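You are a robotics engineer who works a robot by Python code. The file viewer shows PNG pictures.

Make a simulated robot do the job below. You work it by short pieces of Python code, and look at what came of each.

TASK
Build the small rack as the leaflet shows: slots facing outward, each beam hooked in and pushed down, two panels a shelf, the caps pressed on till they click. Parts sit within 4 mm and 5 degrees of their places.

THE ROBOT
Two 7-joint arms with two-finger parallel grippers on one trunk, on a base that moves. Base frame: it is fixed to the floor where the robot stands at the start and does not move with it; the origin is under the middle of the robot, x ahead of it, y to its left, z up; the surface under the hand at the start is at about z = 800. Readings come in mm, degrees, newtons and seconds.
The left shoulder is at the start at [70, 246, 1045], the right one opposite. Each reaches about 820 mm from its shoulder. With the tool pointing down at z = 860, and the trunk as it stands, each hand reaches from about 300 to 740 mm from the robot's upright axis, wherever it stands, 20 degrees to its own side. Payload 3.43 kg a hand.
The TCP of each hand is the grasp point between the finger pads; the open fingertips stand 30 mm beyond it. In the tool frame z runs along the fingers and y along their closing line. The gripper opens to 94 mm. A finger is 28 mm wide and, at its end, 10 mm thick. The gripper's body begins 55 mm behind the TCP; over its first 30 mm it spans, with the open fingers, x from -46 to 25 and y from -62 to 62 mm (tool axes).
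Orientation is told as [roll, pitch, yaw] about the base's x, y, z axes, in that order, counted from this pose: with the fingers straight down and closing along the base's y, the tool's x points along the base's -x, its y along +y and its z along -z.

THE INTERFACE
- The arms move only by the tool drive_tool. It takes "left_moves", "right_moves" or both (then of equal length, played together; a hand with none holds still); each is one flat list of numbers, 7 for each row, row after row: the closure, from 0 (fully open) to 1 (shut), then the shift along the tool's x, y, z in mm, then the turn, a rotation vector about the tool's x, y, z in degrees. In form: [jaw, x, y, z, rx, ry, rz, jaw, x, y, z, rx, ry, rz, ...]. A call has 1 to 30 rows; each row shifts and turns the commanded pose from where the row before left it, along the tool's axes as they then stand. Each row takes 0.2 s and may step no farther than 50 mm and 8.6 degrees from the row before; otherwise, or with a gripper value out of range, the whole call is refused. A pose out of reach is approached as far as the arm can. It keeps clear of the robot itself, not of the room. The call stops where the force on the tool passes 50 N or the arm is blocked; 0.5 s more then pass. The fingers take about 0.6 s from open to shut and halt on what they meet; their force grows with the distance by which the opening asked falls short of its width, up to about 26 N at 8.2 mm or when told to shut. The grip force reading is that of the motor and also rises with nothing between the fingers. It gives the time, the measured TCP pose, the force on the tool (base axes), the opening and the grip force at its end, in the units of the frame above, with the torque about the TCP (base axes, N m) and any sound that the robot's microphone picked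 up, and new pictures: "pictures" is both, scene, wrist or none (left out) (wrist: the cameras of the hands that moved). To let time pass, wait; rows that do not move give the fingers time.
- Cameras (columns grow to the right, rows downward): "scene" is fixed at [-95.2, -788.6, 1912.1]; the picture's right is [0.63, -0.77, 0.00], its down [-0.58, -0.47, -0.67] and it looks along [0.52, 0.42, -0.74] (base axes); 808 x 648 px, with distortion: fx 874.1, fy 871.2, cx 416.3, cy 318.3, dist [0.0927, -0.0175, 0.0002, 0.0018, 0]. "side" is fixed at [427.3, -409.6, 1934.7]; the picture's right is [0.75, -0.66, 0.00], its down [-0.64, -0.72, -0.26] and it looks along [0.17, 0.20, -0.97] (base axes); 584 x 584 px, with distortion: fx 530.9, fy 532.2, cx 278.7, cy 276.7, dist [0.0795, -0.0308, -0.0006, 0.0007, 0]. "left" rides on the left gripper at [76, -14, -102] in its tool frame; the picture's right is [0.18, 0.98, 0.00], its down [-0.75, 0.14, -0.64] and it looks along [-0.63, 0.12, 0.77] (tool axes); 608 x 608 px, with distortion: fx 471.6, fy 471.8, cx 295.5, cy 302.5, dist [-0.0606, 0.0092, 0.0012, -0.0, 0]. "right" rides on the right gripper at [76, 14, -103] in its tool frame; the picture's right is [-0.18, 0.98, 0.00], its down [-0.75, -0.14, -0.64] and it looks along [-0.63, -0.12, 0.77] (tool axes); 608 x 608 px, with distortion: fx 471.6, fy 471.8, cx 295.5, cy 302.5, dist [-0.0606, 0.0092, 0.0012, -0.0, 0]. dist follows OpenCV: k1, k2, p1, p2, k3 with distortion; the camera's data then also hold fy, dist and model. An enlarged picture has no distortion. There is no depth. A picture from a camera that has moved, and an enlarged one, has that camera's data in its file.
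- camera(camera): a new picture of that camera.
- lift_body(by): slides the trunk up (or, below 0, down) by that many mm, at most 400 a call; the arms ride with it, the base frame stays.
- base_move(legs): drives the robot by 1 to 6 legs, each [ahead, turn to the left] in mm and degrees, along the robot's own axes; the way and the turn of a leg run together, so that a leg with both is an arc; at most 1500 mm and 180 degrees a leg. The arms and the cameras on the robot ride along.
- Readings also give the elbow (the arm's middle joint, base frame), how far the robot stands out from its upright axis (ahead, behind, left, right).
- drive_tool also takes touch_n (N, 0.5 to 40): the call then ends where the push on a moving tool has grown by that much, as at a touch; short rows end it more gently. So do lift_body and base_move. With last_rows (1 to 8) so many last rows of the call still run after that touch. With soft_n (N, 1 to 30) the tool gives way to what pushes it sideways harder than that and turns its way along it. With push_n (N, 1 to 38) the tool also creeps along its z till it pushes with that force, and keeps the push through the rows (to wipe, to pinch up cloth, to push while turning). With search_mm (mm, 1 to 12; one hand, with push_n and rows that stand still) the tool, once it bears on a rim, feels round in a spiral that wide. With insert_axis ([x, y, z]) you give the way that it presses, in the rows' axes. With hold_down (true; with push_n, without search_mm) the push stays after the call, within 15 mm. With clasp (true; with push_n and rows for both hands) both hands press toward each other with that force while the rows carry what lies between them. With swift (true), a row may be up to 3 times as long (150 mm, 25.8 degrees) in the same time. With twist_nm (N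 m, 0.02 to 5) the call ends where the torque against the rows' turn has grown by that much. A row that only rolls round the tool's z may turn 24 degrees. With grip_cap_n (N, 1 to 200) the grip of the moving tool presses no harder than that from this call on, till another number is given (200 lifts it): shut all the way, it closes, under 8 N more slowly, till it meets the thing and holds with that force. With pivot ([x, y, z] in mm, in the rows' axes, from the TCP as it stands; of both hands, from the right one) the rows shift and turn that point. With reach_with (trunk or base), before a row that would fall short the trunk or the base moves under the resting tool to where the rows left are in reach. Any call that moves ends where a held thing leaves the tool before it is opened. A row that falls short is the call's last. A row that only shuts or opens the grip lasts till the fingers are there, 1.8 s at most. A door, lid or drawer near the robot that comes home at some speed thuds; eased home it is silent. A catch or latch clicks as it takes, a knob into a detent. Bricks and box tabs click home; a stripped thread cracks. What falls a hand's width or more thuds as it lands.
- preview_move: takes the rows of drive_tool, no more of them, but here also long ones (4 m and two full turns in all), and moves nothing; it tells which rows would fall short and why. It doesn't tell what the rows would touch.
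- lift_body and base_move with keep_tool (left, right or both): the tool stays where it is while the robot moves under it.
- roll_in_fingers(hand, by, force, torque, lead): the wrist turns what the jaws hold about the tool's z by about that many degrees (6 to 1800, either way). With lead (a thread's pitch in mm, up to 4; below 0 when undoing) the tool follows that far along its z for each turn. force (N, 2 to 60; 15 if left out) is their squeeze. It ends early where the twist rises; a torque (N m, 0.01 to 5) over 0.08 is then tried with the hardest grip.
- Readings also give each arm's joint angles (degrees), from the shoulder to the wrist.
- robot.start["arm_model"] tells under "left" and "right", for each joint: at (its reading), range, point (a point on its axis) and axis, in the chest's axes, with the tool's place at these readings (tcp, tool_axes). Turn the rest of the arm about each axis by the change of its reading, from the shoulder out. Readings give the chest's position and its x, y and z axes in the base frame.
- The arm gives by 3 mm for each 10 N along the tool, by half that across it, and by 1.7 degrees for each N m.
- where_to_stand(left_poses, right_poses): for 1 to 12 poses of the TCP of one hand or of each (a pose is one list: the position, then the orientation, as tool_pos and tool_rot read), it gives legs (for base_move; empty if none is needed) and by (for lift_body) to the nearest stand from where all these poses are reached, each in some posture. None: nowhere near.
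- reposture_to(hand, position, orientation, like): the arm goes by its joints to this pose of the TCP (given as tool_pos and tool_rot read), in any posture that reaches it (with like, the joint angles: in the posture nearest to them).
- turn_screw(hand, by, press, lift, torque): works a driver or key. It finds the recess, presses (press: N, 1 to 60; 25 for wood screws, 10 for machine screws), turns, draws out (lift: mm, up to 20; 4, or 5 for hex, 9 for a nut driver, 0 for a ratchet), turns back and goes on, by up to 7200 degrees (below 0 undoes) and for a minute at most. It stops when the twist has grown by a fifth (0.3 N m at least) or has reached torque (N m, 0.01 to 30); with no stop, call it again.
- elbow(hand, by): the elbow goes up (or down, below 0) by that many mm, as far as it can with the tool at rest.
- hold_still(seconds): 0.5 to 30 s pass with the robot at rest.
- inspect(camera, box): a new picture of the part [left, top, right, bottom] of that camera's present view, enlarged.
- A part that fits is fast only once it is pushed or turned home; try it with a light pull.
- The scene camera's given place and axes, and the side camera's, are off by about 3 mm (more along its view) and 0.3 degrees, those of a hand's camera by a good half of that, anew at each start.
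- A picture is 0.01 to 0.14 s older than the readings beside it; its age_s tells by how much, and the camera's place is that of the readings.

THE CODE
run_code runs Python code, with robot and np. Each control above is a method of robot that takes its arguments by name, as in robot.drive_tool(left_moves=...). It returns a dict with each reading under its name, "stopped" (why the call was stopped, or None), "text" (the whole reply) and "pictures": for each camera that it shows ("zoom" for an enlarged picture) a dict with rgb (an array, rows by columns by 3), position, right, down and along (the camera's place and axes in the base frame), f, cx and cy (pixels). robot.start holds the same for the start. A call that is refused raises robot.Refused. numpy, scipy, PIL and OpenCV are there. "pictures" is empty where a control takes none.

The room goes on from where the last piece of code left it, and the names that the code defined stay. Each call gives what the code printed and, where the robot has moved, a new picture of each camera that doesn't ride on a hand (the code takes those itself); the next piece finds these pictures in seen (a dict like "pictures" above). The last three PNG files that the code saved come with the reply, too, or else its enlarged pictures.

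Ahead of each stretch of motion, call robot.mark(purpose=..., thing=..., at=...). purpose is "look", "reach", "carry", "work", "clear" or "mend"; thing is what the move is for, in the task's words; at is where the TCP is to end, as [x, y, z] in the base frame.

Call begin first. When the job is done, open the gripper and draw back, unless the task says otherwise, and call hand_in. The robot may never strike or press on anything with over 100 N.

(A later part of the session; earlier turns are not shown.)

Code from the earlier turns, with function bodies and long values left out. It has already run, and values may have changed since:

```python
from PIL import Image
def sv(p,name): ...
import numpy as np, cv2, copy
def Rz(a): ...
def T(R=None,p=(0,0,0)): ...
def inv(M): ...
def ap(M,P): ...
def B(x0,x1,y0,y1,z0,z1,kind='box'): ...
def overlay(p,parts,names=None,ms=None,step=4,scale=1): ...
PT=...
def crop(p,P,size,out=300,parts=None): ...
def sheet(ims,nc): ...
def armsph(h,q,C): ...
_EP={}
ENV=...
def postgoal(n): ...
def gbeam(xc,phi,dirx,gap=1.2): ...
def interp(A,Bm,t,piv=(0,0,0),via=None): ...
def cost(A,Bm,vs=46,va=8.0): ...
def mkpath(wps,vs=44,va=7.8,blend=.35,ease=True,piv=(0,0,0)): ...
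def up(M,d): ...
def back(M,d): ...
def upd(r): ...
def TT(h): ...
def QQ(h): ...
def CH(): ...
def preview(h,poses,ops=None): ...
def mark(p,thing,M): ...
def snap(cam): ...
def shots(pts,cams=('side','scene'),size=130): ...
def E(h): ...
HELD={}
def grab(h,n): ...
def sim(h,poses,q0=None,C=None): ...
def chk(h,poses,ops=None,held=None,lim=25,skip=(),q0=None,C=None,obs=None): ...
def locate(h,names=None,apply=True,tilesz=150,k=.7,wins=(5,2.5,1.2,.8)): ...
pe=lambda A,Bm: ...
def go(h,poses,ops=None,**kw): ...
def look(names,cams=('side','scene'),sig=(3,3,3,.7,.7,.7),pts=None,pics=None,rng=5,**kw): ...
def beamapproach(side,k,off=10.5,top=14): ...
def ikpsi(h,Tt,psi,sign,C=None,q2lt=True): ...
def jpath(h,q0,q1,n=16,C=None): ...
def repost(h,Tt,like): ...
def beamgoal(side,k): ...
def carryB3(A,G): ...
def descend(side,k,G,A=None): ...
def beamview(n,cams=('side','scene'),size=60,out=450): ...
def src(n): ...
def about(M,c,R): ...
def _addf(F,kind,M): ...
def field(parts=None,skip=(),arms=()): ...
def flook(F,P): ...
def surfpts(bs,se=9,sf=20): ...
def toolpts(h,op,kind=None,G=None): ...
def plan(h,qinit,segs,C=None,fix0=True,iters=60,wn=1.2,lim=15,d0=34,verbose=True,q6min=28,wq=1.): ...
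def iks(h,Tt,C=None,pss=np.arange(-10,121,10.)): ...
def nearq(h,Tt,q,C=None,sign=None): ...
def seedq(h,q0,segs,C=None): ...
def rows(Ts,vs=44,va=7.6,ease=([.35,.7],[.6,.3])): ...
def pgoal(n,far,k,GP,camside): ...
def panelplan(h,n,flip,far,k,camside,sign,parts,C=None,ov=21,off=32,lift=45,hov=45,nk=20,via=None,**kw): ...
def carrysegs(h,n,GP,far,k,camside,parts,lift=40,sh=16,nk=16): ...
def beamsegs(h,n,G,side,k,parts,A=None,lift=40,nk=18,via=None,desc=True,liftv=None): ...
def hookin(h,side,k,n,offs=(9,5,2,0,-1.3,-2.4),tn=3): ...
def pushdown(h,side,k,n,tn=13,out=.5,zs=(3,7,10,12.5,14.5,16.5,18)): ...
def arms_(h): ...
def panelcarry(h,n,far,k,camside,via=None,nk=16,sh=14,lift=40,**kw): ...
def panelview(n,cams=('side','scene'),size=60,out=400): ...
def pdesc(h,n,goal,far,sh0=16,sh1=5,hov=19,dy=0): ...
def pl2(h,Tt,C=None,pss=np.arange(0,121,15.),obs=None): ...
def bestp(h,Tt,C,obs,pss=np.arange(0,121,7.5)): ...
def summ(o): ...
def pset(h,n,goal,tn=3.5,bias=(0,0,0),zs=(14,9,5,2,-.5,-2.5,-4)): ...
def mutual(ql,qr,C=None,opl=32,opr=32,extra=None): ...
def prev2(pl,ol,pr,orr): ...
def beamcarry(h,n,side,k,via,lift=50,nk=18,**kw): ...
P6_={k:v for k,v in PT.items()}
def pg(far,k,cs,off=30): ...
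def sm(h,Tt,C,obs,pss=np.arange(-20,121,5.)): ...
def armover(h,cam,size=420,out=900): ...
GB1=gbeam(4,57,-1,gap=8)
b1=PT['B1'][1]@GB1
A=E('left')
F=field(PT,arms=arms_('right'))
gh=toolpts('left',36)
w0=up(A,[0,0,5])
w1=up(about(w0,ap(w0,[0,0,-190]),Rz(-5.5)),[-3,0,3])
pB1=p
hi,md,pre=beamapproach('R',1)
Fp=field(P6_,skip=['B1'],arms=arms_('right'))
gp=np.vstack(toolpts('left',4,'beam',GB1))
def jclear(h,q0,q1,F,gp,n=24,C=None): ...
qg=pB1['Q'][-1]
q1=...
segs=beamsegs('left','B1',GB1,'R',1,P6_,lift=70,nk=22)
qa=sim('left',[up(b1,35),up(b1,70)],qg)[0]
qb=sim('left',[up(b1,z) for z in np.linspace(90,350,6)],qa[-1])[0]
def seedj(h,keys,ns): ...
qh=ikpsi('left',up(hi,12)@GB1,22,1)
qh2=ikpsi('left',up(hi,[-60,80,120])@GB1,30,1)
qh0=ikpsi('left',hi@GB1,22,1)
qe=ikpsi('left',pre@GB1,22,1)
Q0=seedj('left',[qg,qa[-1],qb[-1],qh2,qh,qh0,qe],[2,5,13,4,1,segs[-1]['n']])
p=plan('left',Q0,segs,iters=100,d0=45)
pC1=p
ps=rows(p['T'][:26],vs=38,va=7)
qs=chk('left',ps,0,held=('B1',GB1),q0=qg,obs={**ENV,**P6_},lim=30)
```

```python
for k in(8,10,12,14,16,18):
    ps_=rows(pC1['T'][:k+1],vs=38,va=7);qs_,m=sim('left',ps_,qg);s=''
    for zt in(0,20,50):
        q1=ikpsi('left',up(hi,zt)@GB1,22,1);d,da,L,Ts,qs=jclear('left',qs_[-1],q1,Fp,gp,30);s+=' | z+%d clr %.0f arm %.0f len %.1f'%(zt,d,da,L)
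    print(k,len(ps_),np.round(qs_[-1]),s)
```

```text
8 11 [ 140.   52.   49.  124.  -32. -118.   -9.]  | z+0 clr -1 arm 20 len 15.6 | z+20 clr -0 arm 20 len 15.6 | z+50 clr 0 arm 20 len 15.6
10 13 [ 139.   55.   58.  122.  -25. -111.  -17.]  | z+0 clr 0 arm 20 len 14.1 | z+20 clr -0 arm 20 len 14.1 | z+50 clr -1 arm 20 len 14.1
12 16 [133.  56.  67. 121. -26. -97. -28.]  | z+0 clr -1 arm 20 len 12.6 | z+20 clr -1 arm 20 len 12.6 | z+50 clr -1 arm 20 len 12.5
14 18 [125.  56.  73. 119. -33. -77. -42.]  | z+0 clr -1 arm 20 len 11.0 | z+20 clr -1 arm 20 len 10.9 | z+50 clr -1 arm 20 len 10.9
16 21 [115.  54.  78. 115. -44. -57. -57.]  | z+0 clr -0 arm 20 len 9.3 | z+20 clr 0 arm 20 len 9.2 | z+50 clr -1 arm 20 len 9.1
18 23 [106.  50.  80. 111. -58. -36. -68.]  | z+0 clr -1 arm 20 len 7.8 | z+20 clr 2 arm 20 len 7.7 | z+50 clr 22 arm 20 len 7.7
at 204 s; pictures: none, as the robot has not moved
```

```python
out=[]
for k in(6,8,10,12,14,16,18):
  for dz in(0,50,100):
    Ts_=[up(M,dz*min(1,i/k)) for i,M in enumerate(pC1['T'][:k+1])]
    ps_=rows(Ts_,vs=38,va=7);qs_,m=sim('left',ps_,qg)
    if m[0]<8:continue
    for zt in(20,60,100,140):
      for dy in(0,60):
        for psi in(22,32):
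            Mb=up(hi,[0,dy,zt])@GB1;q1=ikpsi('left',Mb,psi,1)
            if q1 is None:continue
            d,da,L,Ts,qs=jclear('left',qs_[-1],q1,Fp,gp,14)
            if d>22:out.append((round(len(ps_)+L*1.15+cost(Mb,hi@GB1,38,7),1),k,dz,zt,dy,psi,round(d),m,np.round(qs_[-1])))
out.sort(key=lambda x:x[0])
for o in out[:25]:print(o)
```

```text
(np.float64(31.3), 10, 0, 100, 60, 22, 23, (19.4, 'q4@6'), array([ 139.,   55.,   58.,  122.,  -25., -111.,  -17.]))
(np.float64(32.1), 10, 0, 140, 60, 22, 27, (19.4, 'q4@6'), array([ 139.,   55.,   58.,  122.,  -25., -111.,  -17.]))
(np.float64(32.2), 10, 50, 100, 60, 22, 29, (19.2, 'q4@6'), array([ 146.,   52.,   58.,  117.,  -15., -117.,  -17.]))
(np.float64(32.6), 10, 50, 100, 60, 32, 24, (19.2, 'q4@6'), array([ 146.,   52.,   58.,  117.,  -15., -117.,  -17.]))
(np.float64(32.6), 16, 100, 20, 0, 32, 25, (19.2, 'q4@6'), array([126.,  50.,  79., 107., -29., -68., -54.]))
(np.float64(32.7), 10, 100, 60, 60, 32, 24, (17.3, 'q1@12'), array([ 152.,   49.,   57.,  111.,   -5., -123.,  -16.]))
(np.float64(32.7), 18, 0, 60, 0, 32, 42, (19.4, 'q4@6'), array([106.,  50.,  80., 111., -58., -36., -68.]))
(np.float64(32.8), 18, 100, 20, 0, 32, 23, (19.2, 'q4@6'), array([118.,  47.,  82., 104., -44., -46., -66.]))
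(np.float64(33.0), 18, 0, 60, 0, 22, 29, (19.4, 'q4@6'), array([106.,  50.,  80., 111., -58., -36., -68.]))
(np.float64(33.0), 18, 0, 60, 60, 32, 43, (19.4, 'q4@6'), array([106.,  50.,  80., 111., -58., -36., -68.]))
(np.float64(33.1), 10, 50, 140, 60, 22, 34, (19.2, 'q4@6'), array([ 146.,   52.,   58.,  117.,  -15., -117.,  -17.]))
(np.float64(33.1), 10, 100, 100, 60, 22, 31, (17.3, 'q1@12'), array([ 152.,   49.,   57.,  111.,   -5., -123.,  -16.]))
(np.float64(33.2), 18, 0, 60, 60, 22, 35, (19.4, 'q4@6'), array([106.,  50.,  80., 111., -58., -36., -68.]))
(np.float64(33.5), 10, 100, 100, 60, 32, 31, (17.3, 'q1@12'), array([ 152.,   49.,   57.,  111.,   -5., -123.,  -16.]))
(np.float64(33.6), 8, 100, 140, 0, 22, 25, (15.9, 'q1@12'), array([ 154.,   47.,   48.,  116.,  -13., -129.,  -10.]))
(np.float64(33.6), 10, 50, 140, 60, 32, 26, (19.2, 'q4@6'), array([ 146.,   52.,   58.,  117.,  -15., -117.,  -17.]))
(np.float64(33.6), 16, 100, 60, 0, 32, 39, (19.2, 'q4@6'), array([126.,  50.,  79., 107., -29., -68., -54.]))
(np.float64(33.7), 18, 50, 60, 0, 32, 49, (19.3, 'q4@6'), array([112.,  49.,  81., 108., -51., -41., -67.]))
(np.float64(33.7), 18, 100, 60, 0, 32, 53, (19.2, 'q4@6'), array([118.,  47.,  82., 104., -44., -46., -66.]))
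(np.float64(33.8), 16, 100, 60, 0, 22, 37, (19.2, 'q4@6'), array([126.,  50.,  79., 107., -29., -68., -54.]))
(np.float64(33.8), 16, 100, 60, 60, 32, 42, (19.2, 'q4@6'), array([126.,  50.,  79., 107., -29., -68., -54.]))
(np.float64(33.8), 18, 0, 100, 0, 32, 46, (19.4, 'q4@6'), array([106.,  50.,  80., 111., -58., -36., -68.]))
(np.float64(33.8), 18, 0, 100, 60, 32, 45, (19.4, 'q4@6'), array([106.,  50.,  80., 111., -58., -36., -68.]))
(np.float64(33.9), 18, 0, 100, 60, 22, 42, (19.4, 'q4@6'), array([106.,  50.,  80., 111., -58., -36., -68.]))
(np.float64(33.9), 18, 50, 60, 60, 32, 54, (19.3, 'q4@6'), array([112.,  49.,  81., 108., -51., -41., -67.]))
at 204 s; pictures: none, as the robot has not moved
```

```python
pl=[up(A,.5),w0]+rows([w0]+pB1['T'][1:22]+[up(b1,24)],vs=43,ease=([.35,.7],[.6,.3]))
qs=chk('left',pl,36,held=False,lim=26)
if preview('left',pl,36):
    HELD.pop('left',None)
    mark('reach','fourth beam (after letting go of the third)',b1)
    r=go('left',pl,36)
    look(['B4'],sig=(2,2,2,1,.7,.7),rng=3);print(pe(PT['B4'][1],beamgoal('L',1)))
    look(['P3','P4'],sig=(.5,.5,0,1,1,1),rng=4)
    for n_,k in(('P3','FL'),('P4','NL')):print(n_,pe(PT[n_][1],postgoal(k)))
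    locate('left',apply=True,k=.9)
    c=snap('left');Image.fromarray(c['rgb']).save('a.png')
```

```text
rows 23 margin (19.6, 'q2@2') maxstep 11 min|q6| 113
  hand-B4 7.2@1; arm-P1 14.3@3; arm-P4 15.9@5; hand-P1 17.8@3; hand-leaf 18.6@21; hand-B1 18.9@22; hand-A4 20.9@0; hand-P4 21.5@14
  q first [  93.    -3.3   39.3   79.2 -105.3 -127.8  -86.7] last [  97.7   25.1   32.3  107.   -74.2 -113.2   30.4] psi [46, 45, 45, 48, 52, 55, 56, 55, 51, 49, 48, 48]
preview: every row is in reach
t 209.3 left stop: None pos [469.7 151.4 869.6] F [0.1 0.2 0.7] M [-0.02  0.01 -0.05] op 36.2 grip 0.0 q [  97.   25.   32.  107.  -75. -112.   30.] psi 48
   err [ 0.8  0.3 -4.9] [-0.29  0.13  0.06]
B4 moved [-0.55  2.32 -0.3 ] [-0.31 -0.08 -0.08] sd  [0.17 0.19 0.28 0.57 0.1  0.07]  scene:1036/0.16 side:780/0.16 alts [(59.4, 0.0), (59.3, 0.2), (59.3, 0.2), (59.3, 0.2), (58.9, 0.3), (42.5, 2.6)]
[1.57 0.57 0.21] [ 0.05  0.02 -0.02]
P3 moved [-0.03  0.05  0.  ] [-0.2  -0.02  0.06] sd  [0.4  0.36 0.08 0.08 0.42]  scene:668/0.11 side:505/0.15 alts [(46.4, 0.0), (46.4, 0.0)]
P4 moved [-0.02 -0.07  0.  ] [-0.23 -0.01  0.04] sd  [0.22 0.32 0.07 0.05 0.33]  scene:842/0.17 side:972/0.24 alts [(53.0, 0.0), (53.0, 0.0)]
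P3 [-0.07  0.21  0.32] [-0.11  0.05  1.54]
P4 [-0.2  -0.17  0.65] [-0.13  0.04  1.06]
B1:1216/0.05 B6:57/0.09
seen-tracked [-1.58 -0.07 -0.81] [-0.11  0.06  0.11] seen-read [-1.92 -0.2   1.31] [ 0.06 -0.01  0.07]
at 209 s; pictures: scene, side, z.png, a.png
```

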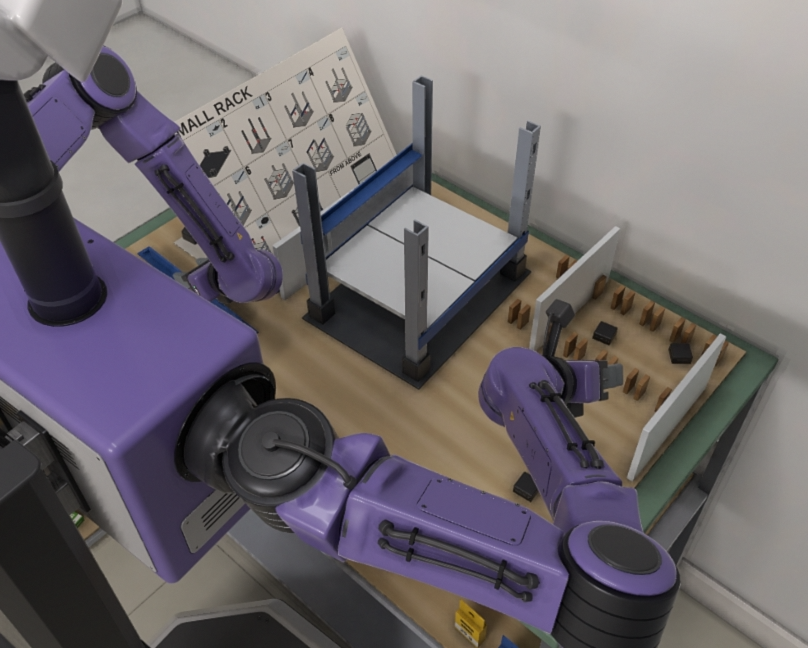

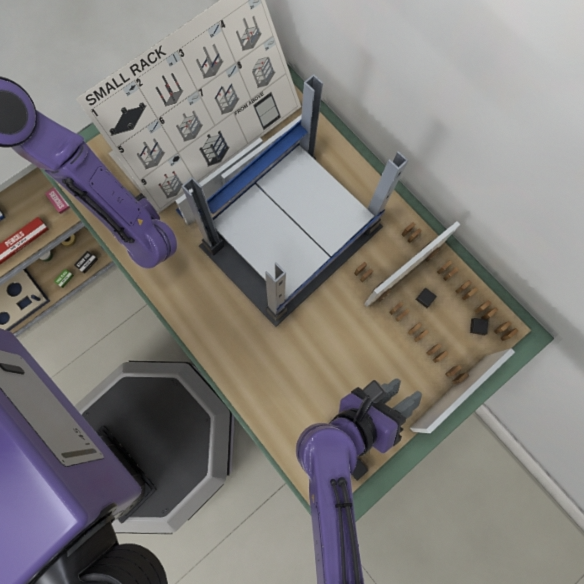

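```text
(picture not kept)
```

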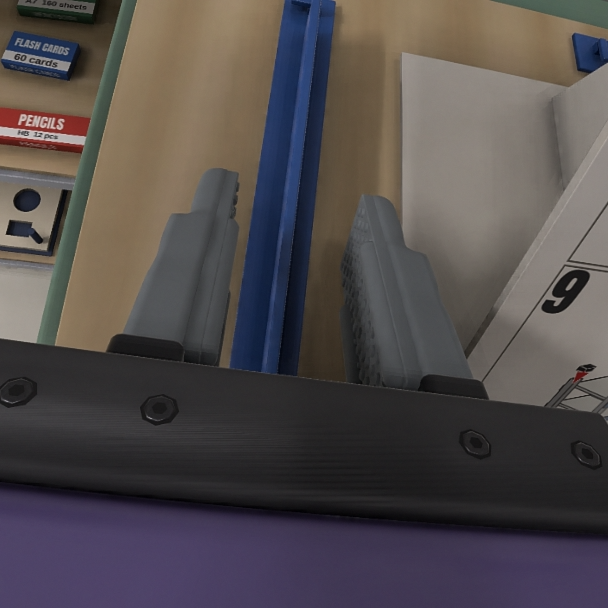

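```python
a=up(b1,.4)
r=go('left',[interp(E('left'),a,t) for t in(.35,.75,.95,1)]+[a],[36,34,28,20,0])
grab('left','B1');G=HELD['left'][1]
Fp=field(PT,skip=['B1'],arms=arms_('right'));gp=np.vstack(toolpts('left',4,'beam',G))
hi,md,pre=beamapproach('R',1);out=[]
for k in(14,16,17,18):
  for dz in(30,60,100):
    Ts_=[E('left')]+[up(M,dz*min(1,i/k)) for i,M in enumerate(pC1['T'][:k+1])][1:]
    ps_=rows(Ts_,vs=40,va=7.3,ease=([.15,.35,.7],[.6,.3]));qs_,m=sim('left',ps_)
    for zt in(40,60,80):
        Mb=up(hi,[0,0,zt])@G;q1=ikpsi('left',Mb,21,1)
        d,da,L,Ts,qs=jclear('left',qs_[-1],q1,Fp,gp,20)
        if d>30:out.append((round(len(ps_)+L*1.15+cost(Mb,hi@G,38,7),1),k,dz,zt,round(d),m,np.round(qs_[-1]),ps_))
out.sort(key=lambda x:x[0])
for o in out[:12]:print(o[:-1])
```

```text
t 211.3 left stop: None pos [469.9 149.9 849.8] F [ 0.1 -0.8 -0.2] M [ 0.15 -0.02  0.  ] op 3.3 grip 26.0 q [  93.   24.   33.  103.  -77. -112.   30.] psi 48
   err [ 1.  -1.2 -1.1] [-0.2   0.07 -0.33]
(np.float64(33.3), 17, 30, 60, 32, (18.8, 'q4@7'), array([111.,  52.,  82., 112., -48., -50., -61.]))
(np.float64(33.5), 18, 30, 60, 34, (18.8, 'q4@7'), array([107.,  50.,  83., 110., -56., -40., -66.]))
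(np.float64(33.8), 16, 100, 40, 32, (18.6, 'q4@7'), array([124.,  51.,  82., 108., -31., -69., -52.]))
(np.float64(33.8), 17, 30, 80, 33, (18.8, 'q4@7'), array([111.,  52.,  82., 112., -48., -50., -61.]))
(np.float64(34.0), 17, 100, 40, 30, (18.7, 'q4@7'), array([119.,  49.,  84., 107., -38., -58., -59.]))
(np.float64(34.0), 18, 30, 80, 48, (18.8, 'q4@7'), array([107.,  50.,  83., 110., -56., -40., -66.]))
(np.float64(34.3), 16, 100, 60, 35, (18.6, 'q4@7'), array([124.,  51.,  82., 108., -31., -69., -52.]))
(np.float64(34.3), 17, 60, 60, 43, (18.7, 'q4@7'), array([115.,  51.,  83., 110., -44., -54., -60.]))
(np.float64(34.4), 17, 100, 60, 48, (18.7, 'q4@7'), array([119.,  49.,  84., 107., -38., -58., -59.]))
(np.float64(34.5), 18, 60, 60, 42, (18.8, 'q4@7'), array([111.,  49.,  84., 108., -52., -43., -65.]))
(np.float64(34.6), 18, 100, 60, 47, (18.7, 'q4@7'), array([115.,  47.,  85., 105., -46., -47., -64.]))
(np.float64(34.7), 16, 100, 80, 35, (18.6, 'q4@7'), array([124.,  51.,  82., 108., -31., -69., -52.]))
at 211 s; pictures: scene, side
```

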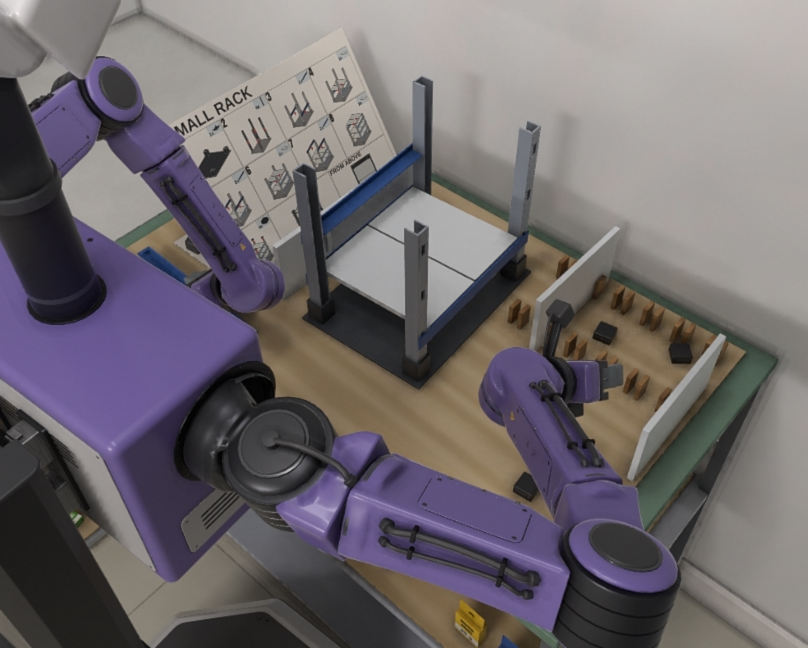

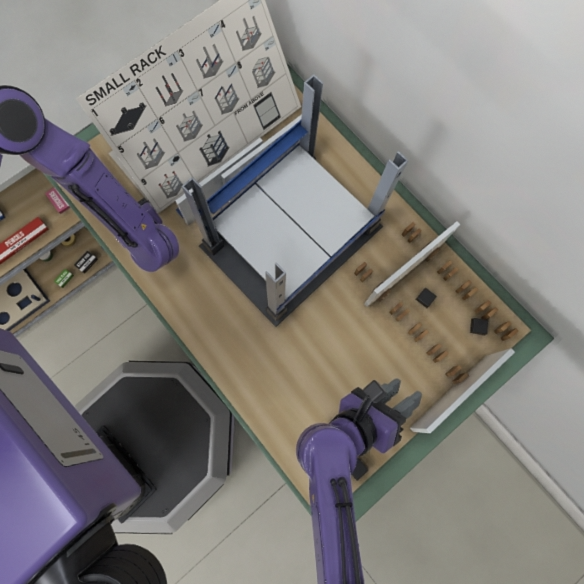

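```python
o=[o for o in out if o[1:4]==(17,100,60)][0];ps=o[-1]
chk('left',ps,0,lim=32)
print('beam min x',min(ap(P@inv(G),[[-152,0,0],[152,0,0]])[:,0].min() for P in ps))
if preview('left',ps,0):
    mark('carry','fourth beam to the middle right slots',beamgoal('R',1)@G)
    r=go('left',ps,0)
    if not r['bad']:
        look('B1',sig=(3,3,3,1.5,1.5,1.5),rng=6);G=HELD['left'][1];print(np.round(G[:3,3],1),np.round(GB1[:3,3],1));beamview('B1')
        gp=np.vstack(toolpts('left',4,'beam',G))
        for zt in(40,60,80):
            Mb=up(hi,[0,0,zt])@G;q1=ikpsi('left',Mb,21,1);d,da,L,Ts,qs=jclear('left',QQ('left'),q1,Fp,gp,30);print(zt,d,da,np.round(q1))
```

```text
rows 23 margin (18.7, 'q4@7') maxstep 9 min|q6| 58
  part-table 5.6@0; hand-table 16.3@0; part-P4 30.7@17
  q first [  94.1   24.3   32.5  104.2  -76.2 -112.1   30.5] last [119.3  49.3  83.7 106.6 -38.3 -57.9 -58.8] psi [48, 48, 50, 56, 61, 65, 68, 72, 76, 79, 81, 82]
beam min x 428.51061634416476
preview: every row is in reach
t 216.4 left stop: None pos [ 578.  -129.4 1297.5] F [ 0.1  0.6 -1.3] M [0.01 0.03 0.01] op 3.3 grip 26.1 q [120.  49.  84. 106. -38. -58. -59.] psi 82
   err [ 0.3 -0.7  3.5] [-0.29 -0.19  0.04]
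B1 moved [ 0.44 -4.82  1.6 ] [ 0.24 -0.02  0.76] sd  [0.12 0.1  0.18 0.22 0.1  0.27]  scene:799/0.09 side:792/0.07 alts [(60.8, 0.0), (60.8, 0.0), (60.7, 0.0), (50.3, 0.9), (50.2, 0.9), (22.0, 4.3)]
[ 21.5 -41.   -1.5] [ 21.5 -36.1   1. ]
40 29.198528648758927 20.0 [ 137.   -1.   32.  105.  -27.   59. -121.]
60 46.20545678468002 20.0 [ 139.    0.   33.  105.  -25.   56. -120.]
80 63.78489523255222 20.0 [ 142.    1.   34.  105.  -23.   53. -119.]
at 216 s; pictures: scene, side, z.png, a.png
```

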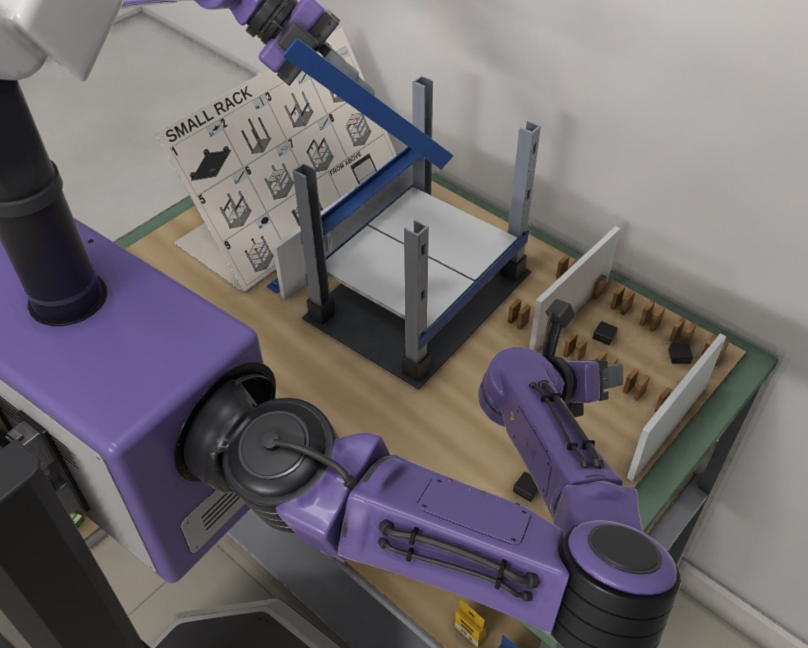

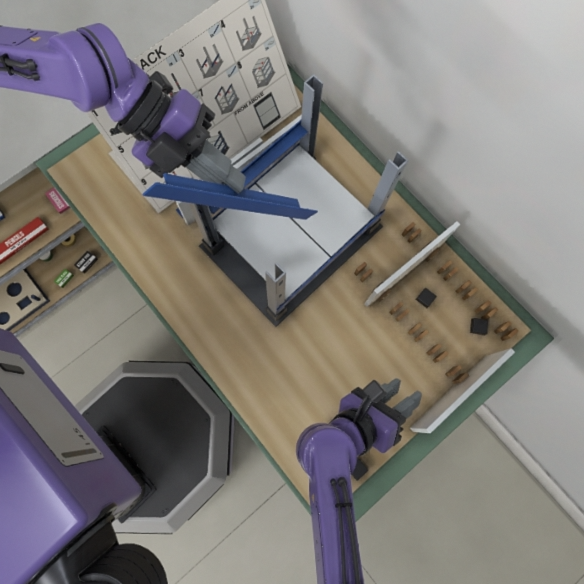

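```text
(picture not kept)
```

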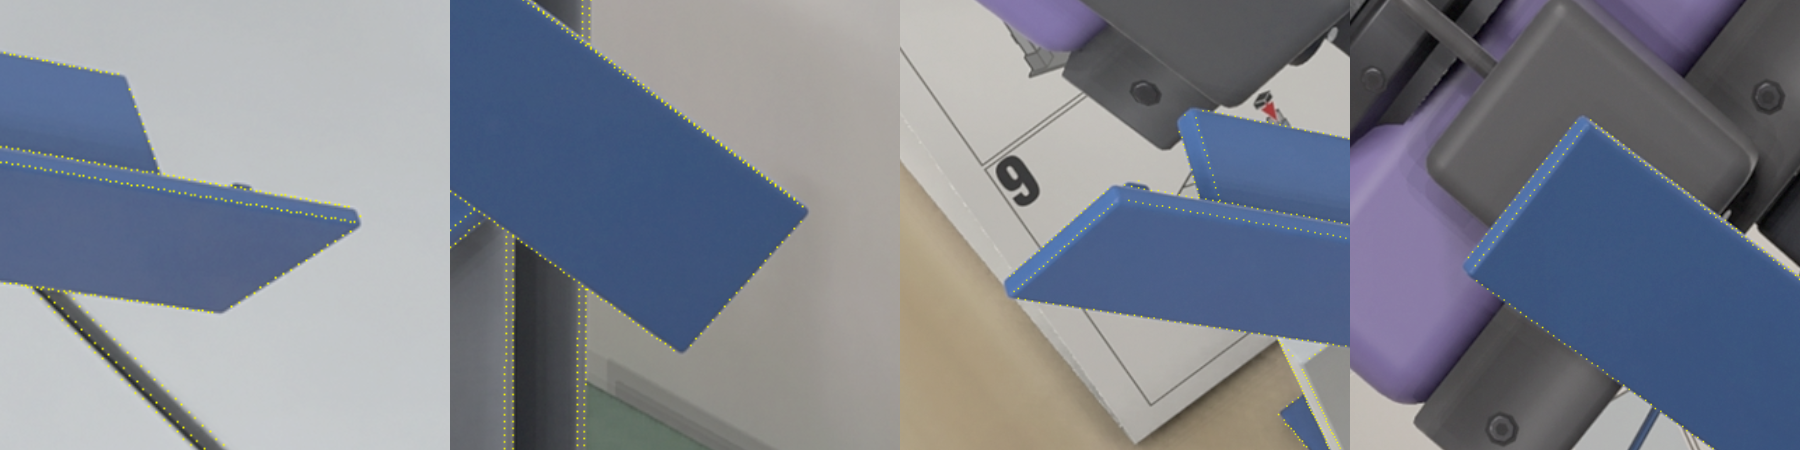

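```python
c=snap('left');c['occ']={}
def gripview(h,n,Gs):
    c=snap(h);c['occ']={};ims=[]
    for G_ in Gs:ims.append(overlay(c,{n:(PT[n][0],TT(h)@inv(G_))},step=4,scale=2)[:620,300:900])
    sv(sheet(ims,len(ims)),'a.png')
gripview('left','B1',[GB1,G])
P=ap(E('left'),[0,0,20]);sv(sheet([crop(p_,P,90,600,None) for p_ in shots([P],('side','scene'),90)],2),'b.png')
```

```text
at 216 s; pictures: a.png, b.png
```

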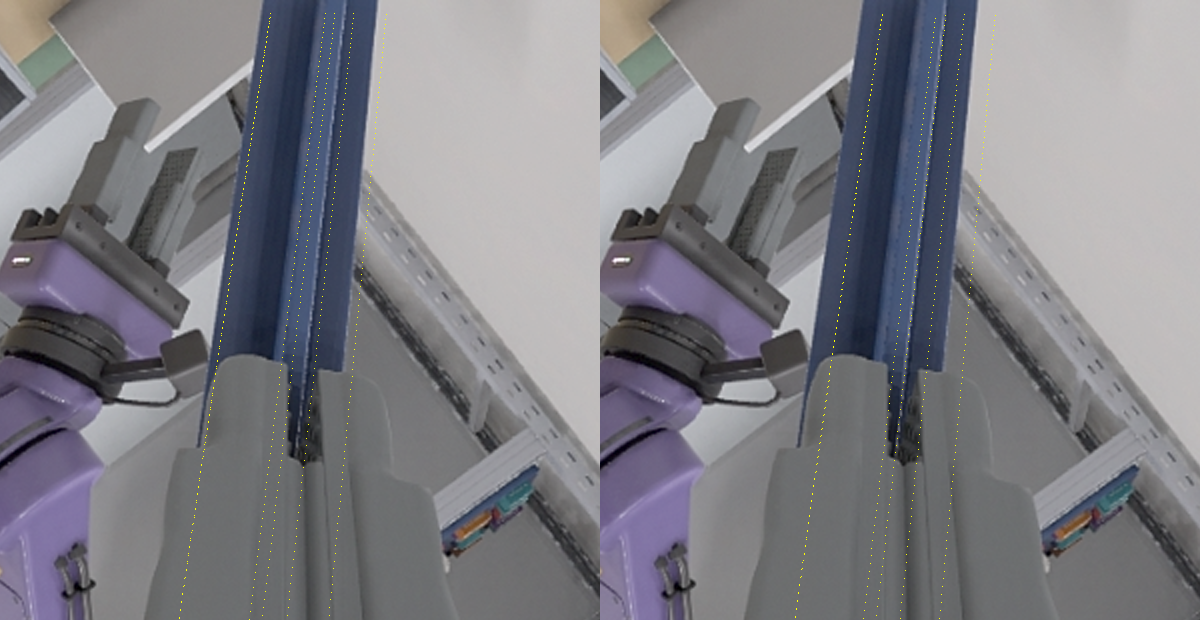

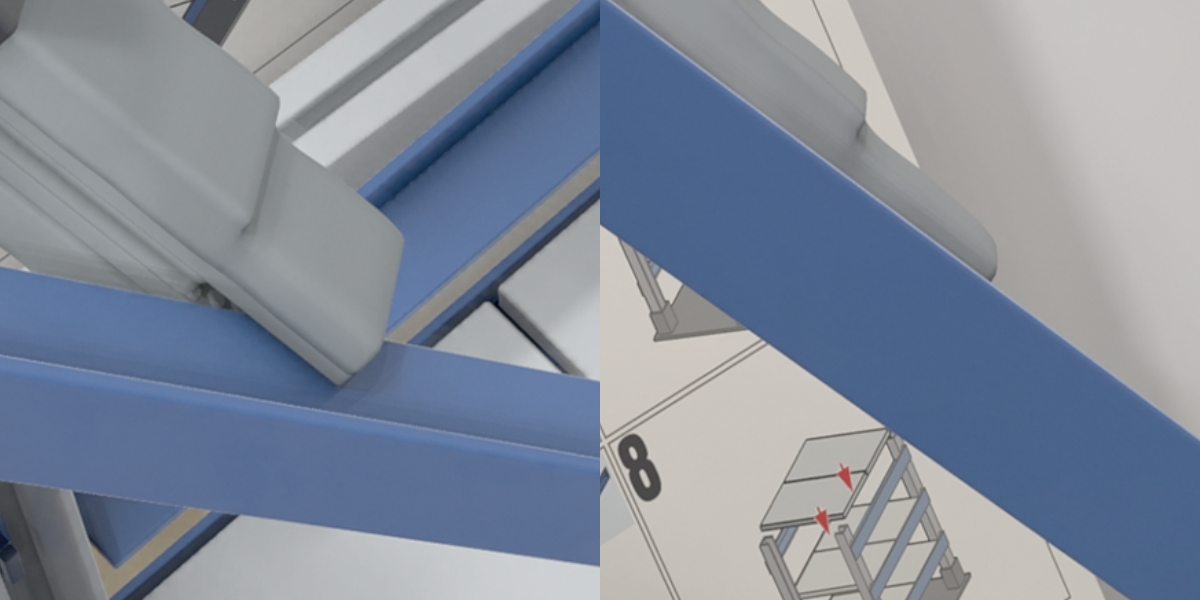

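```python
Gm=interp(GB1,G,.6);HELD['left']=('B1',Gm);G=Gm
Mb=up(hi,[0,0,58])@G;q1=ikpsi('left',Mb,21,1)
r=repost('left',Mb,q1)
look('B1',sig=(3,3,3,.7,1.5,1.5),rng=7);print(pe(PT['B1'][1],up(hi,58)));print(np.round(HELD['left'][1][:3,3],1));beamview('B1')
```

```text
t 219.4 left stop: None pos [ 690.5 -220.  1217.4] F [ 0.3  0.  -0.9] M [0.04 0.08 0.01] op 3.3 grip 25.8 q [ 138.    2.   35.  105.  -24.   56. -123.] psi 24
   err [ 0.1  0.6 -0.1] [-0.18  0.34  0.05]
Traceback (most recent call last):
  File "code183", line 4, in <module>
    look('B1',sig=(3,3,3,.7,1.5,1.5),rng=7);print(pe(PT['B1'][1],up(hi,58)));print(np.round(HELD['left'][1][:3,3],1));beamview('B1')
    ~~~~^^^^^^^^^^^^^^^^^^^^^^^^^^^^^^^^^^^
cv2.error: OpenCV(4.12.0) /io/opencv/modules/imgproc/src/imgwarp.cpp:1713: error: (-215:Assertion failed) dst.cols < SHRT_MAX && dst.rows < SHRT_MAX && src.cols < SHRT_MAX && src.rows < SHRT_MAX in function 'remap'
at 219 s; pictures: scene, side, 1333_zoom.png, 1334_zoom.png, 1335_zoom.png
```

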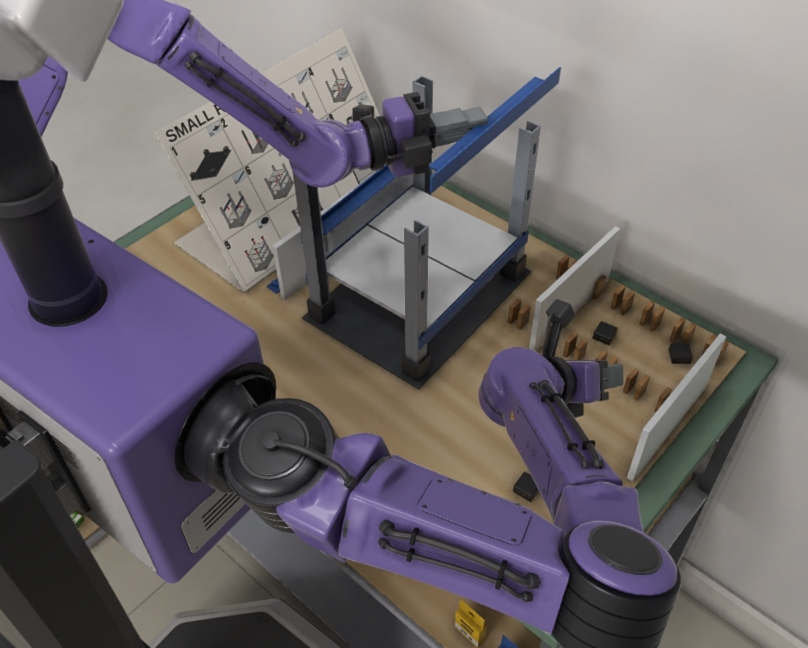

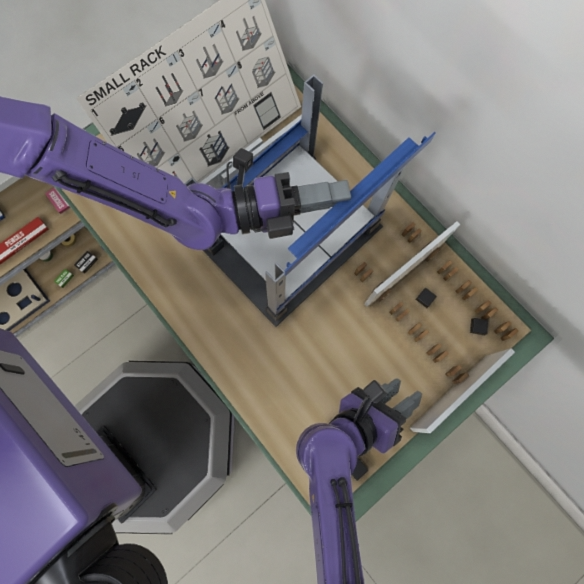

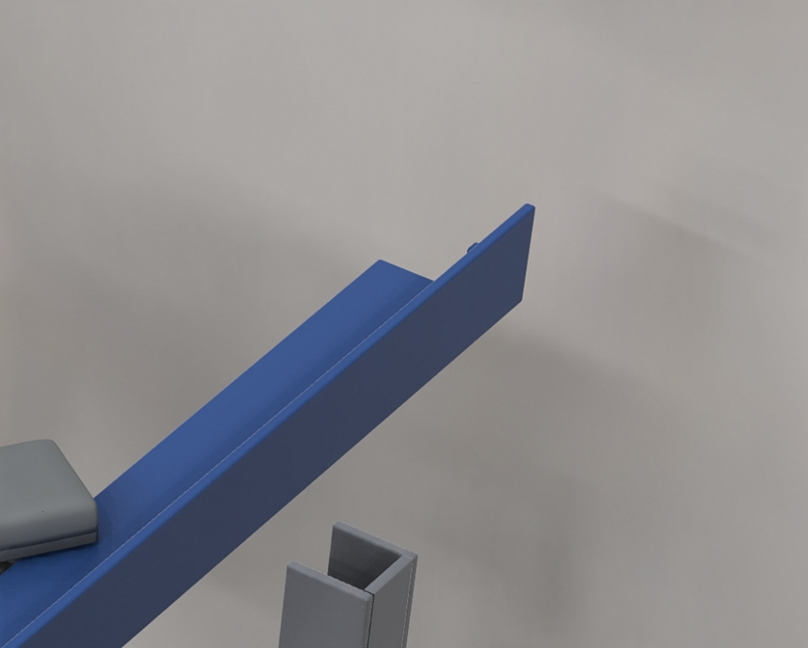

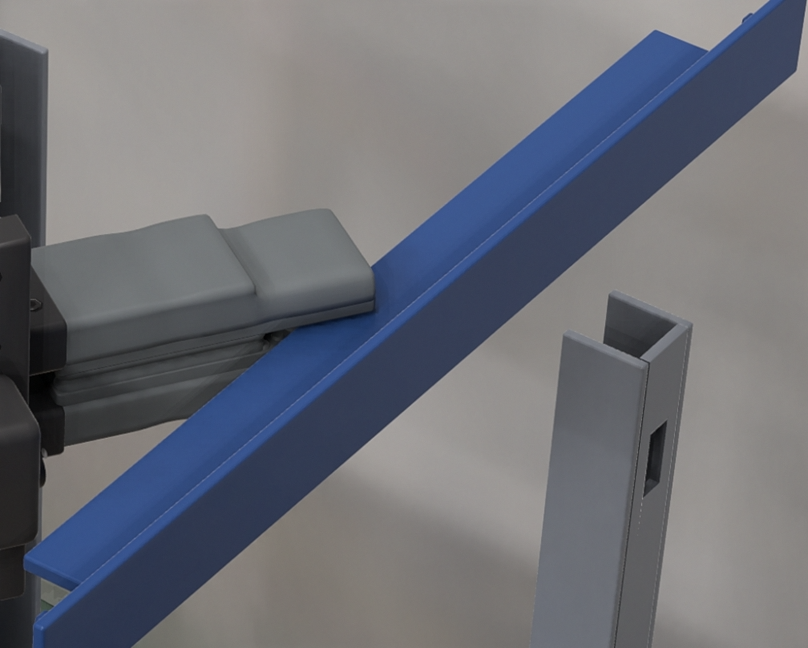

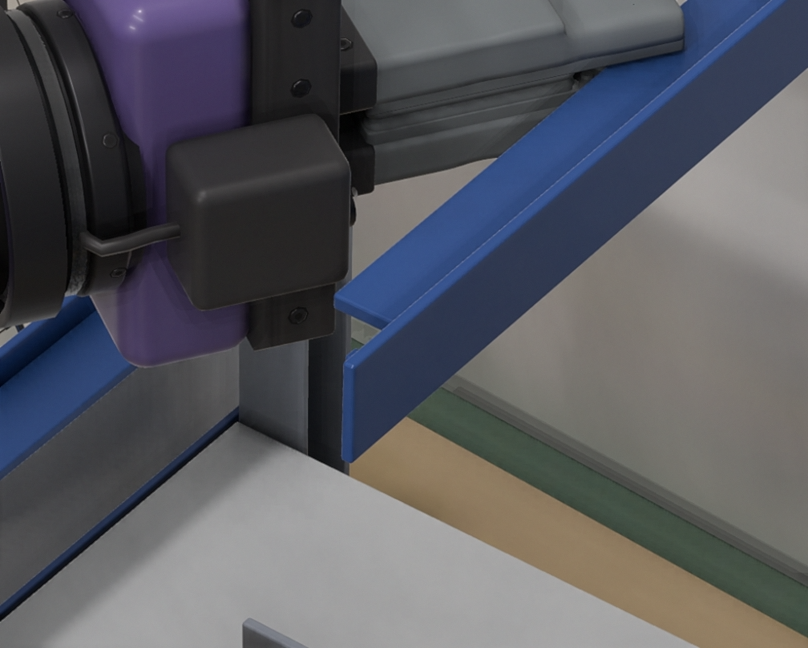

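```python
look('B1',sig=(3,3,3,.7,1.5,1.5),rng=6);print(pe(PT['B1'][1],up(hi,58)));G=HELD['left'][1];print(np.round(G[:3,3],1));beamview('B1')
def descend2(side,k,G,A,top=12.5,off=10.5):
    hi,md,pre=beamapproach(side,k,off=off,top=top)
    W=[A]+([up(hi,8)] if A[2,3]>hi[2,3]+30 else [])+[up(hi,-17),md,pre]
    return mkpath([w@G for w in W],vs=32,blend=.2,ease=([.25,.5],[.6,.3])),pre
ps,pre=descend2('R',1,G,PT['B1'][1]);qs=chk('left',ps,0);preview('left',ps,0)
ins=up(beamgoal('R',1),11.5);chk('left',[ins@G,beamgoal('R',1)@G],0,q0=qs[-1]);
```

```text
B1 moved [ 4.06 -1.96  1.  ] [0.06 0.23 0.27] sd  [0.14 0.1  0.18 0.24 0.05 0.03]  scene:1132/0.07 side:796/0.12 alts [(77.1, 0.0), (77.1, 0.0), (63.3, 1.5), (62.6, 1.3), (61.6, 1.2), (39.3, 4.8)]
[ 4.11 -1.76  0.97] [0.   0.34 0.29]
[ 25.3 -41.3  -1.7]
rows 10 margin (14.8, 'q2@9') maxstep 5 min|q6| 57
  part-P1 3.1@4; part-P2 3.5@4; hand-B4 11.1@9; arm-P4 13.0@9; hand-P1 14.5@5
  q first [ 137.     1.9   34.3  105.1  -25.    57.3 -123.1] last [ 106.4   -8.2   23.6   90.1  -42.1   79.5 -126.5] psi [24, 24, 24, 24, 24, 24, 23, 23, 23, 23]
preview: every row is in reach
rows 2 margin (15.3, 'q2@1') maxstep 2 min|q6| 80
  part-P2 0.4@0; part-P1 0.5@0; hand-B4 0.6@0; arm-P4 8.3@1; hand-A4 24.7@1; hand-P1 24.9@0
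  q first [ 106.9   -7.2   22.7   91.2  -43.4   80.3 -125.9] last [ 104.8   -7.7   22.2   89.5  -44.    80.8 -126. ] psi [23, 23]
at 219 s; pictures: scene, side, z.png, a.png
```

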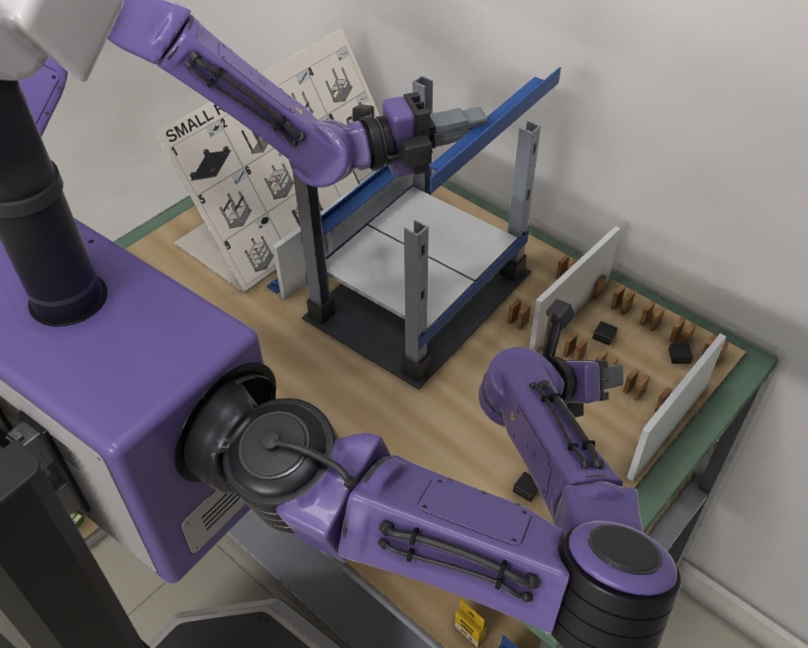

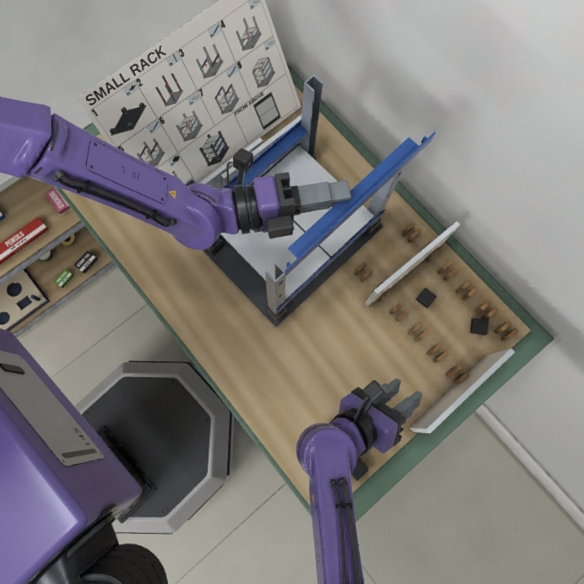

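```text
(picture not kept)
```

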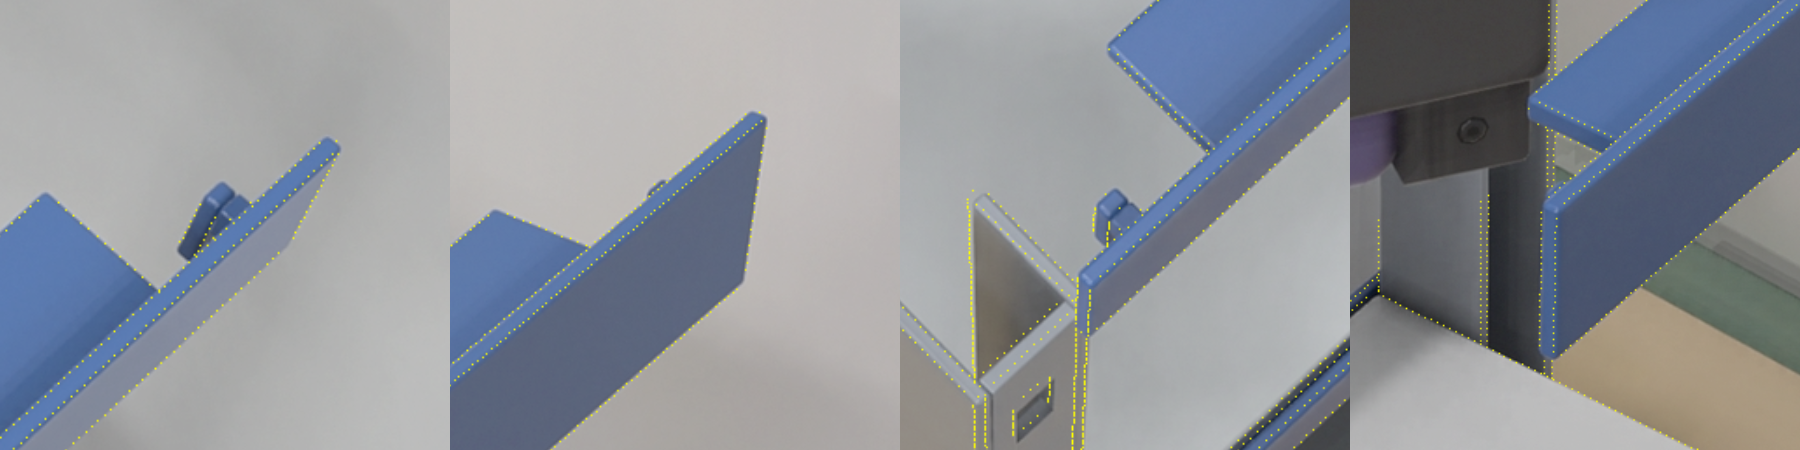

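```python
def handshape(h,op):
    s=-1 if h=='left' else 1;o=op/2;bs=[]
    for g in(-1,1):
        for (z0,z1,t) in[(4,30,10),(-55,4,16)]:
            y=sorted([g*o,g*(o+t)]);bs.append(B(-14,14,y[0],y[1],z0,z1))
    y0,y1=s*15-16,s*15+16
    bs+=[B(-24,24,-51,51,-108,-55),B(-46,-24,-22,22,-105,-68),B(-36,36,-36,36,-150,-108),B(64,102,y0,y1,-120,-106),B(69,96,y0,y1,-127,-99),B(76,89,y0,y1,-133,-94),B(35,75,s*10-10,s*10+10,-148,-112)]
    return bs
for k_ in [k_ for k_ in _EP if isinstance(k_,tuple)]:_EP.pop(k_)
chk('left',[ins@G,beamgoal('R',1)@G],0,q0=qs[-1])
r=go('left',ps,0)
look('B1',sig=(2,2,3,.5,.7,.7),rng=4);print(pe(PT['B1'][1],pre));beamview('B1')
```

```text
rows 2 margin (15.3, 'q2@1') maxstep 2 min|q6| 80
  part-P2 0.4@0; part-P1 0.5@0; arm-P4 8.3@1; hand-B4 10.3@0; hand-A4 24.7@1; hand-P1 24.9@0
  q first [ 106.9   -7.2   22.7   91.2  -43.4   80.3 -125.9] last [ 104.8   -7.7   22.2   89.5  -44.    80.8 -126. ] psi [23, 23]
t 221.7 left stop: None pos [ 686.8 -213.3 1005.3] F [-0.4 -0.5 -1.6] M [0.07 0.02 0.01] op 3.3 grip 25.9 q [ 107.   -9.   22.   90.  -42.   80. -125.] psi 22
   err [0.4 1.7 1.9] [-0.04 -0.07 -0.28]
B1 moved [0.3  0.5  1.17] [-0.16 -0.33 -0.21] sd  [0.17 0.12 0.25 0.26 0.07 0.04]  scene:1018/0.07 side:749/0.18 alts [(69.4, 0.0), (68.4, 0.6), (68.3, 0.5), (68.3, 0.5), (68.2, 0.4), (68.2, 0.4)]
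[0.36 0.94 1.72] [-0.17 -0.35 -0.28]
at 222 s; pictures: scene, side, z.png, a.png
```

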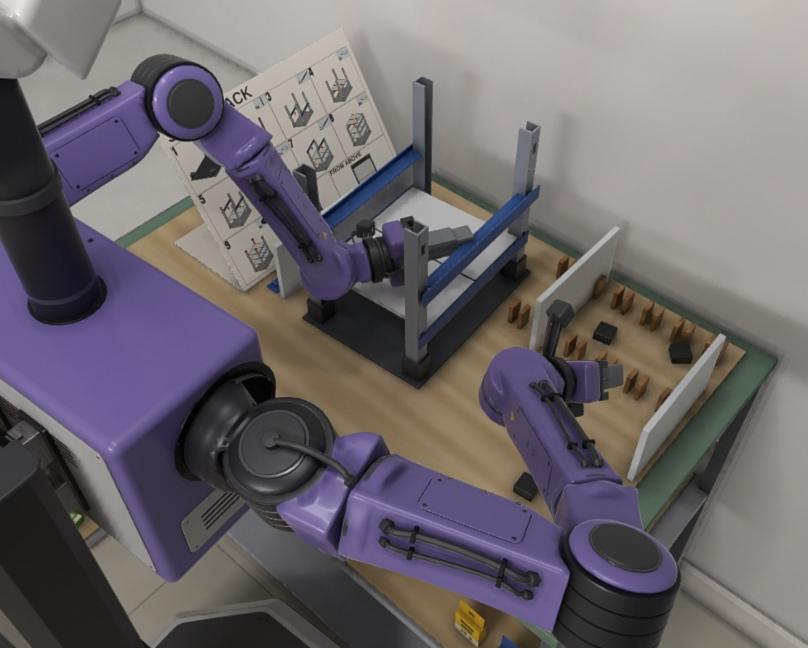

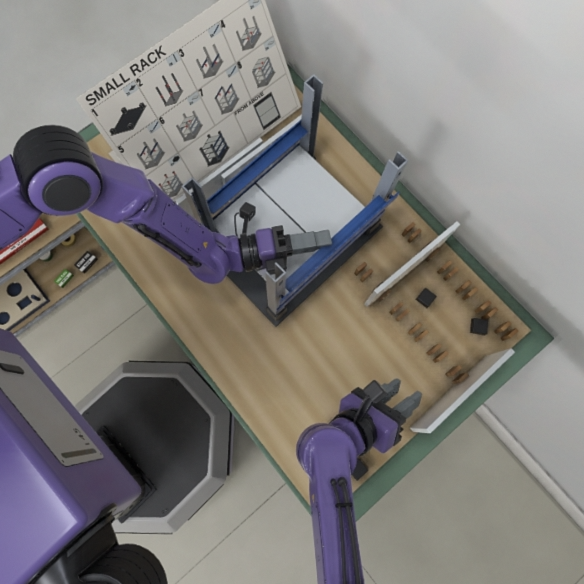

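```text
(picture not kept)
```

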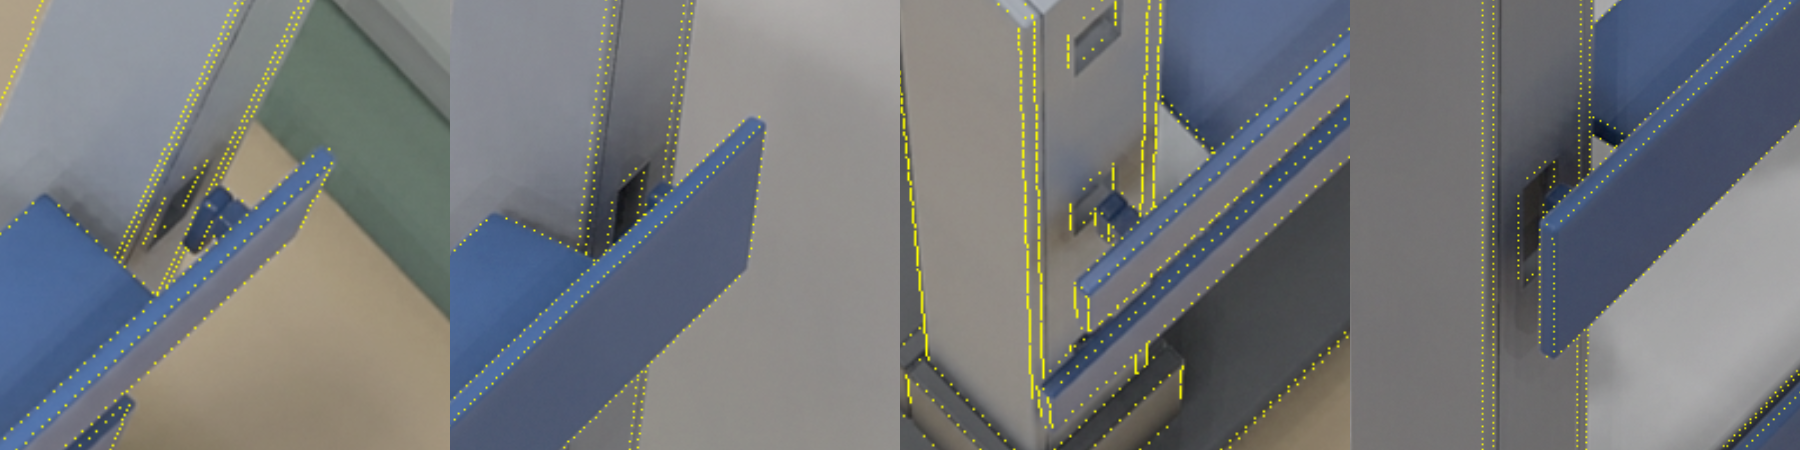

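```python
r=hookin('left','R',1,'B1',offs=(8.5,5,2,0,-1.3),tn=2.5)
```

```text
t 223.8 left stop: None pos [ 686.1 -203.2 1001.8] F [ 0.9 -2.  -0.7] M [ 0.   -0.02 -0.06] op 3.3 grip 25.7 q [ 107.   -8.   22.   91.  -43.   80. -125.] psi 22
   err [ 0.6  0.6 -0.7] [-0.15 -0.32 -0.19]
B1 moved [ 0.08  0.36 -1.04] [-0.17 -0.46 -0.06] sd  [0.21 0.14 0.3  0.3  0.1  0.04]  scene:937/0.08 side:669/0.15 alts [(62.7, 0.0), (62.6, 0.0), (62.6, 0.1), (62.6, 0.0), (62.6, 0.0), (60.1, 0.7)]
vs ins [ 0.03  1.66 -1.04] [-0.17 -0.46 -0.06]
at 224 s; pictures: scene, side, z.png, a.png
```

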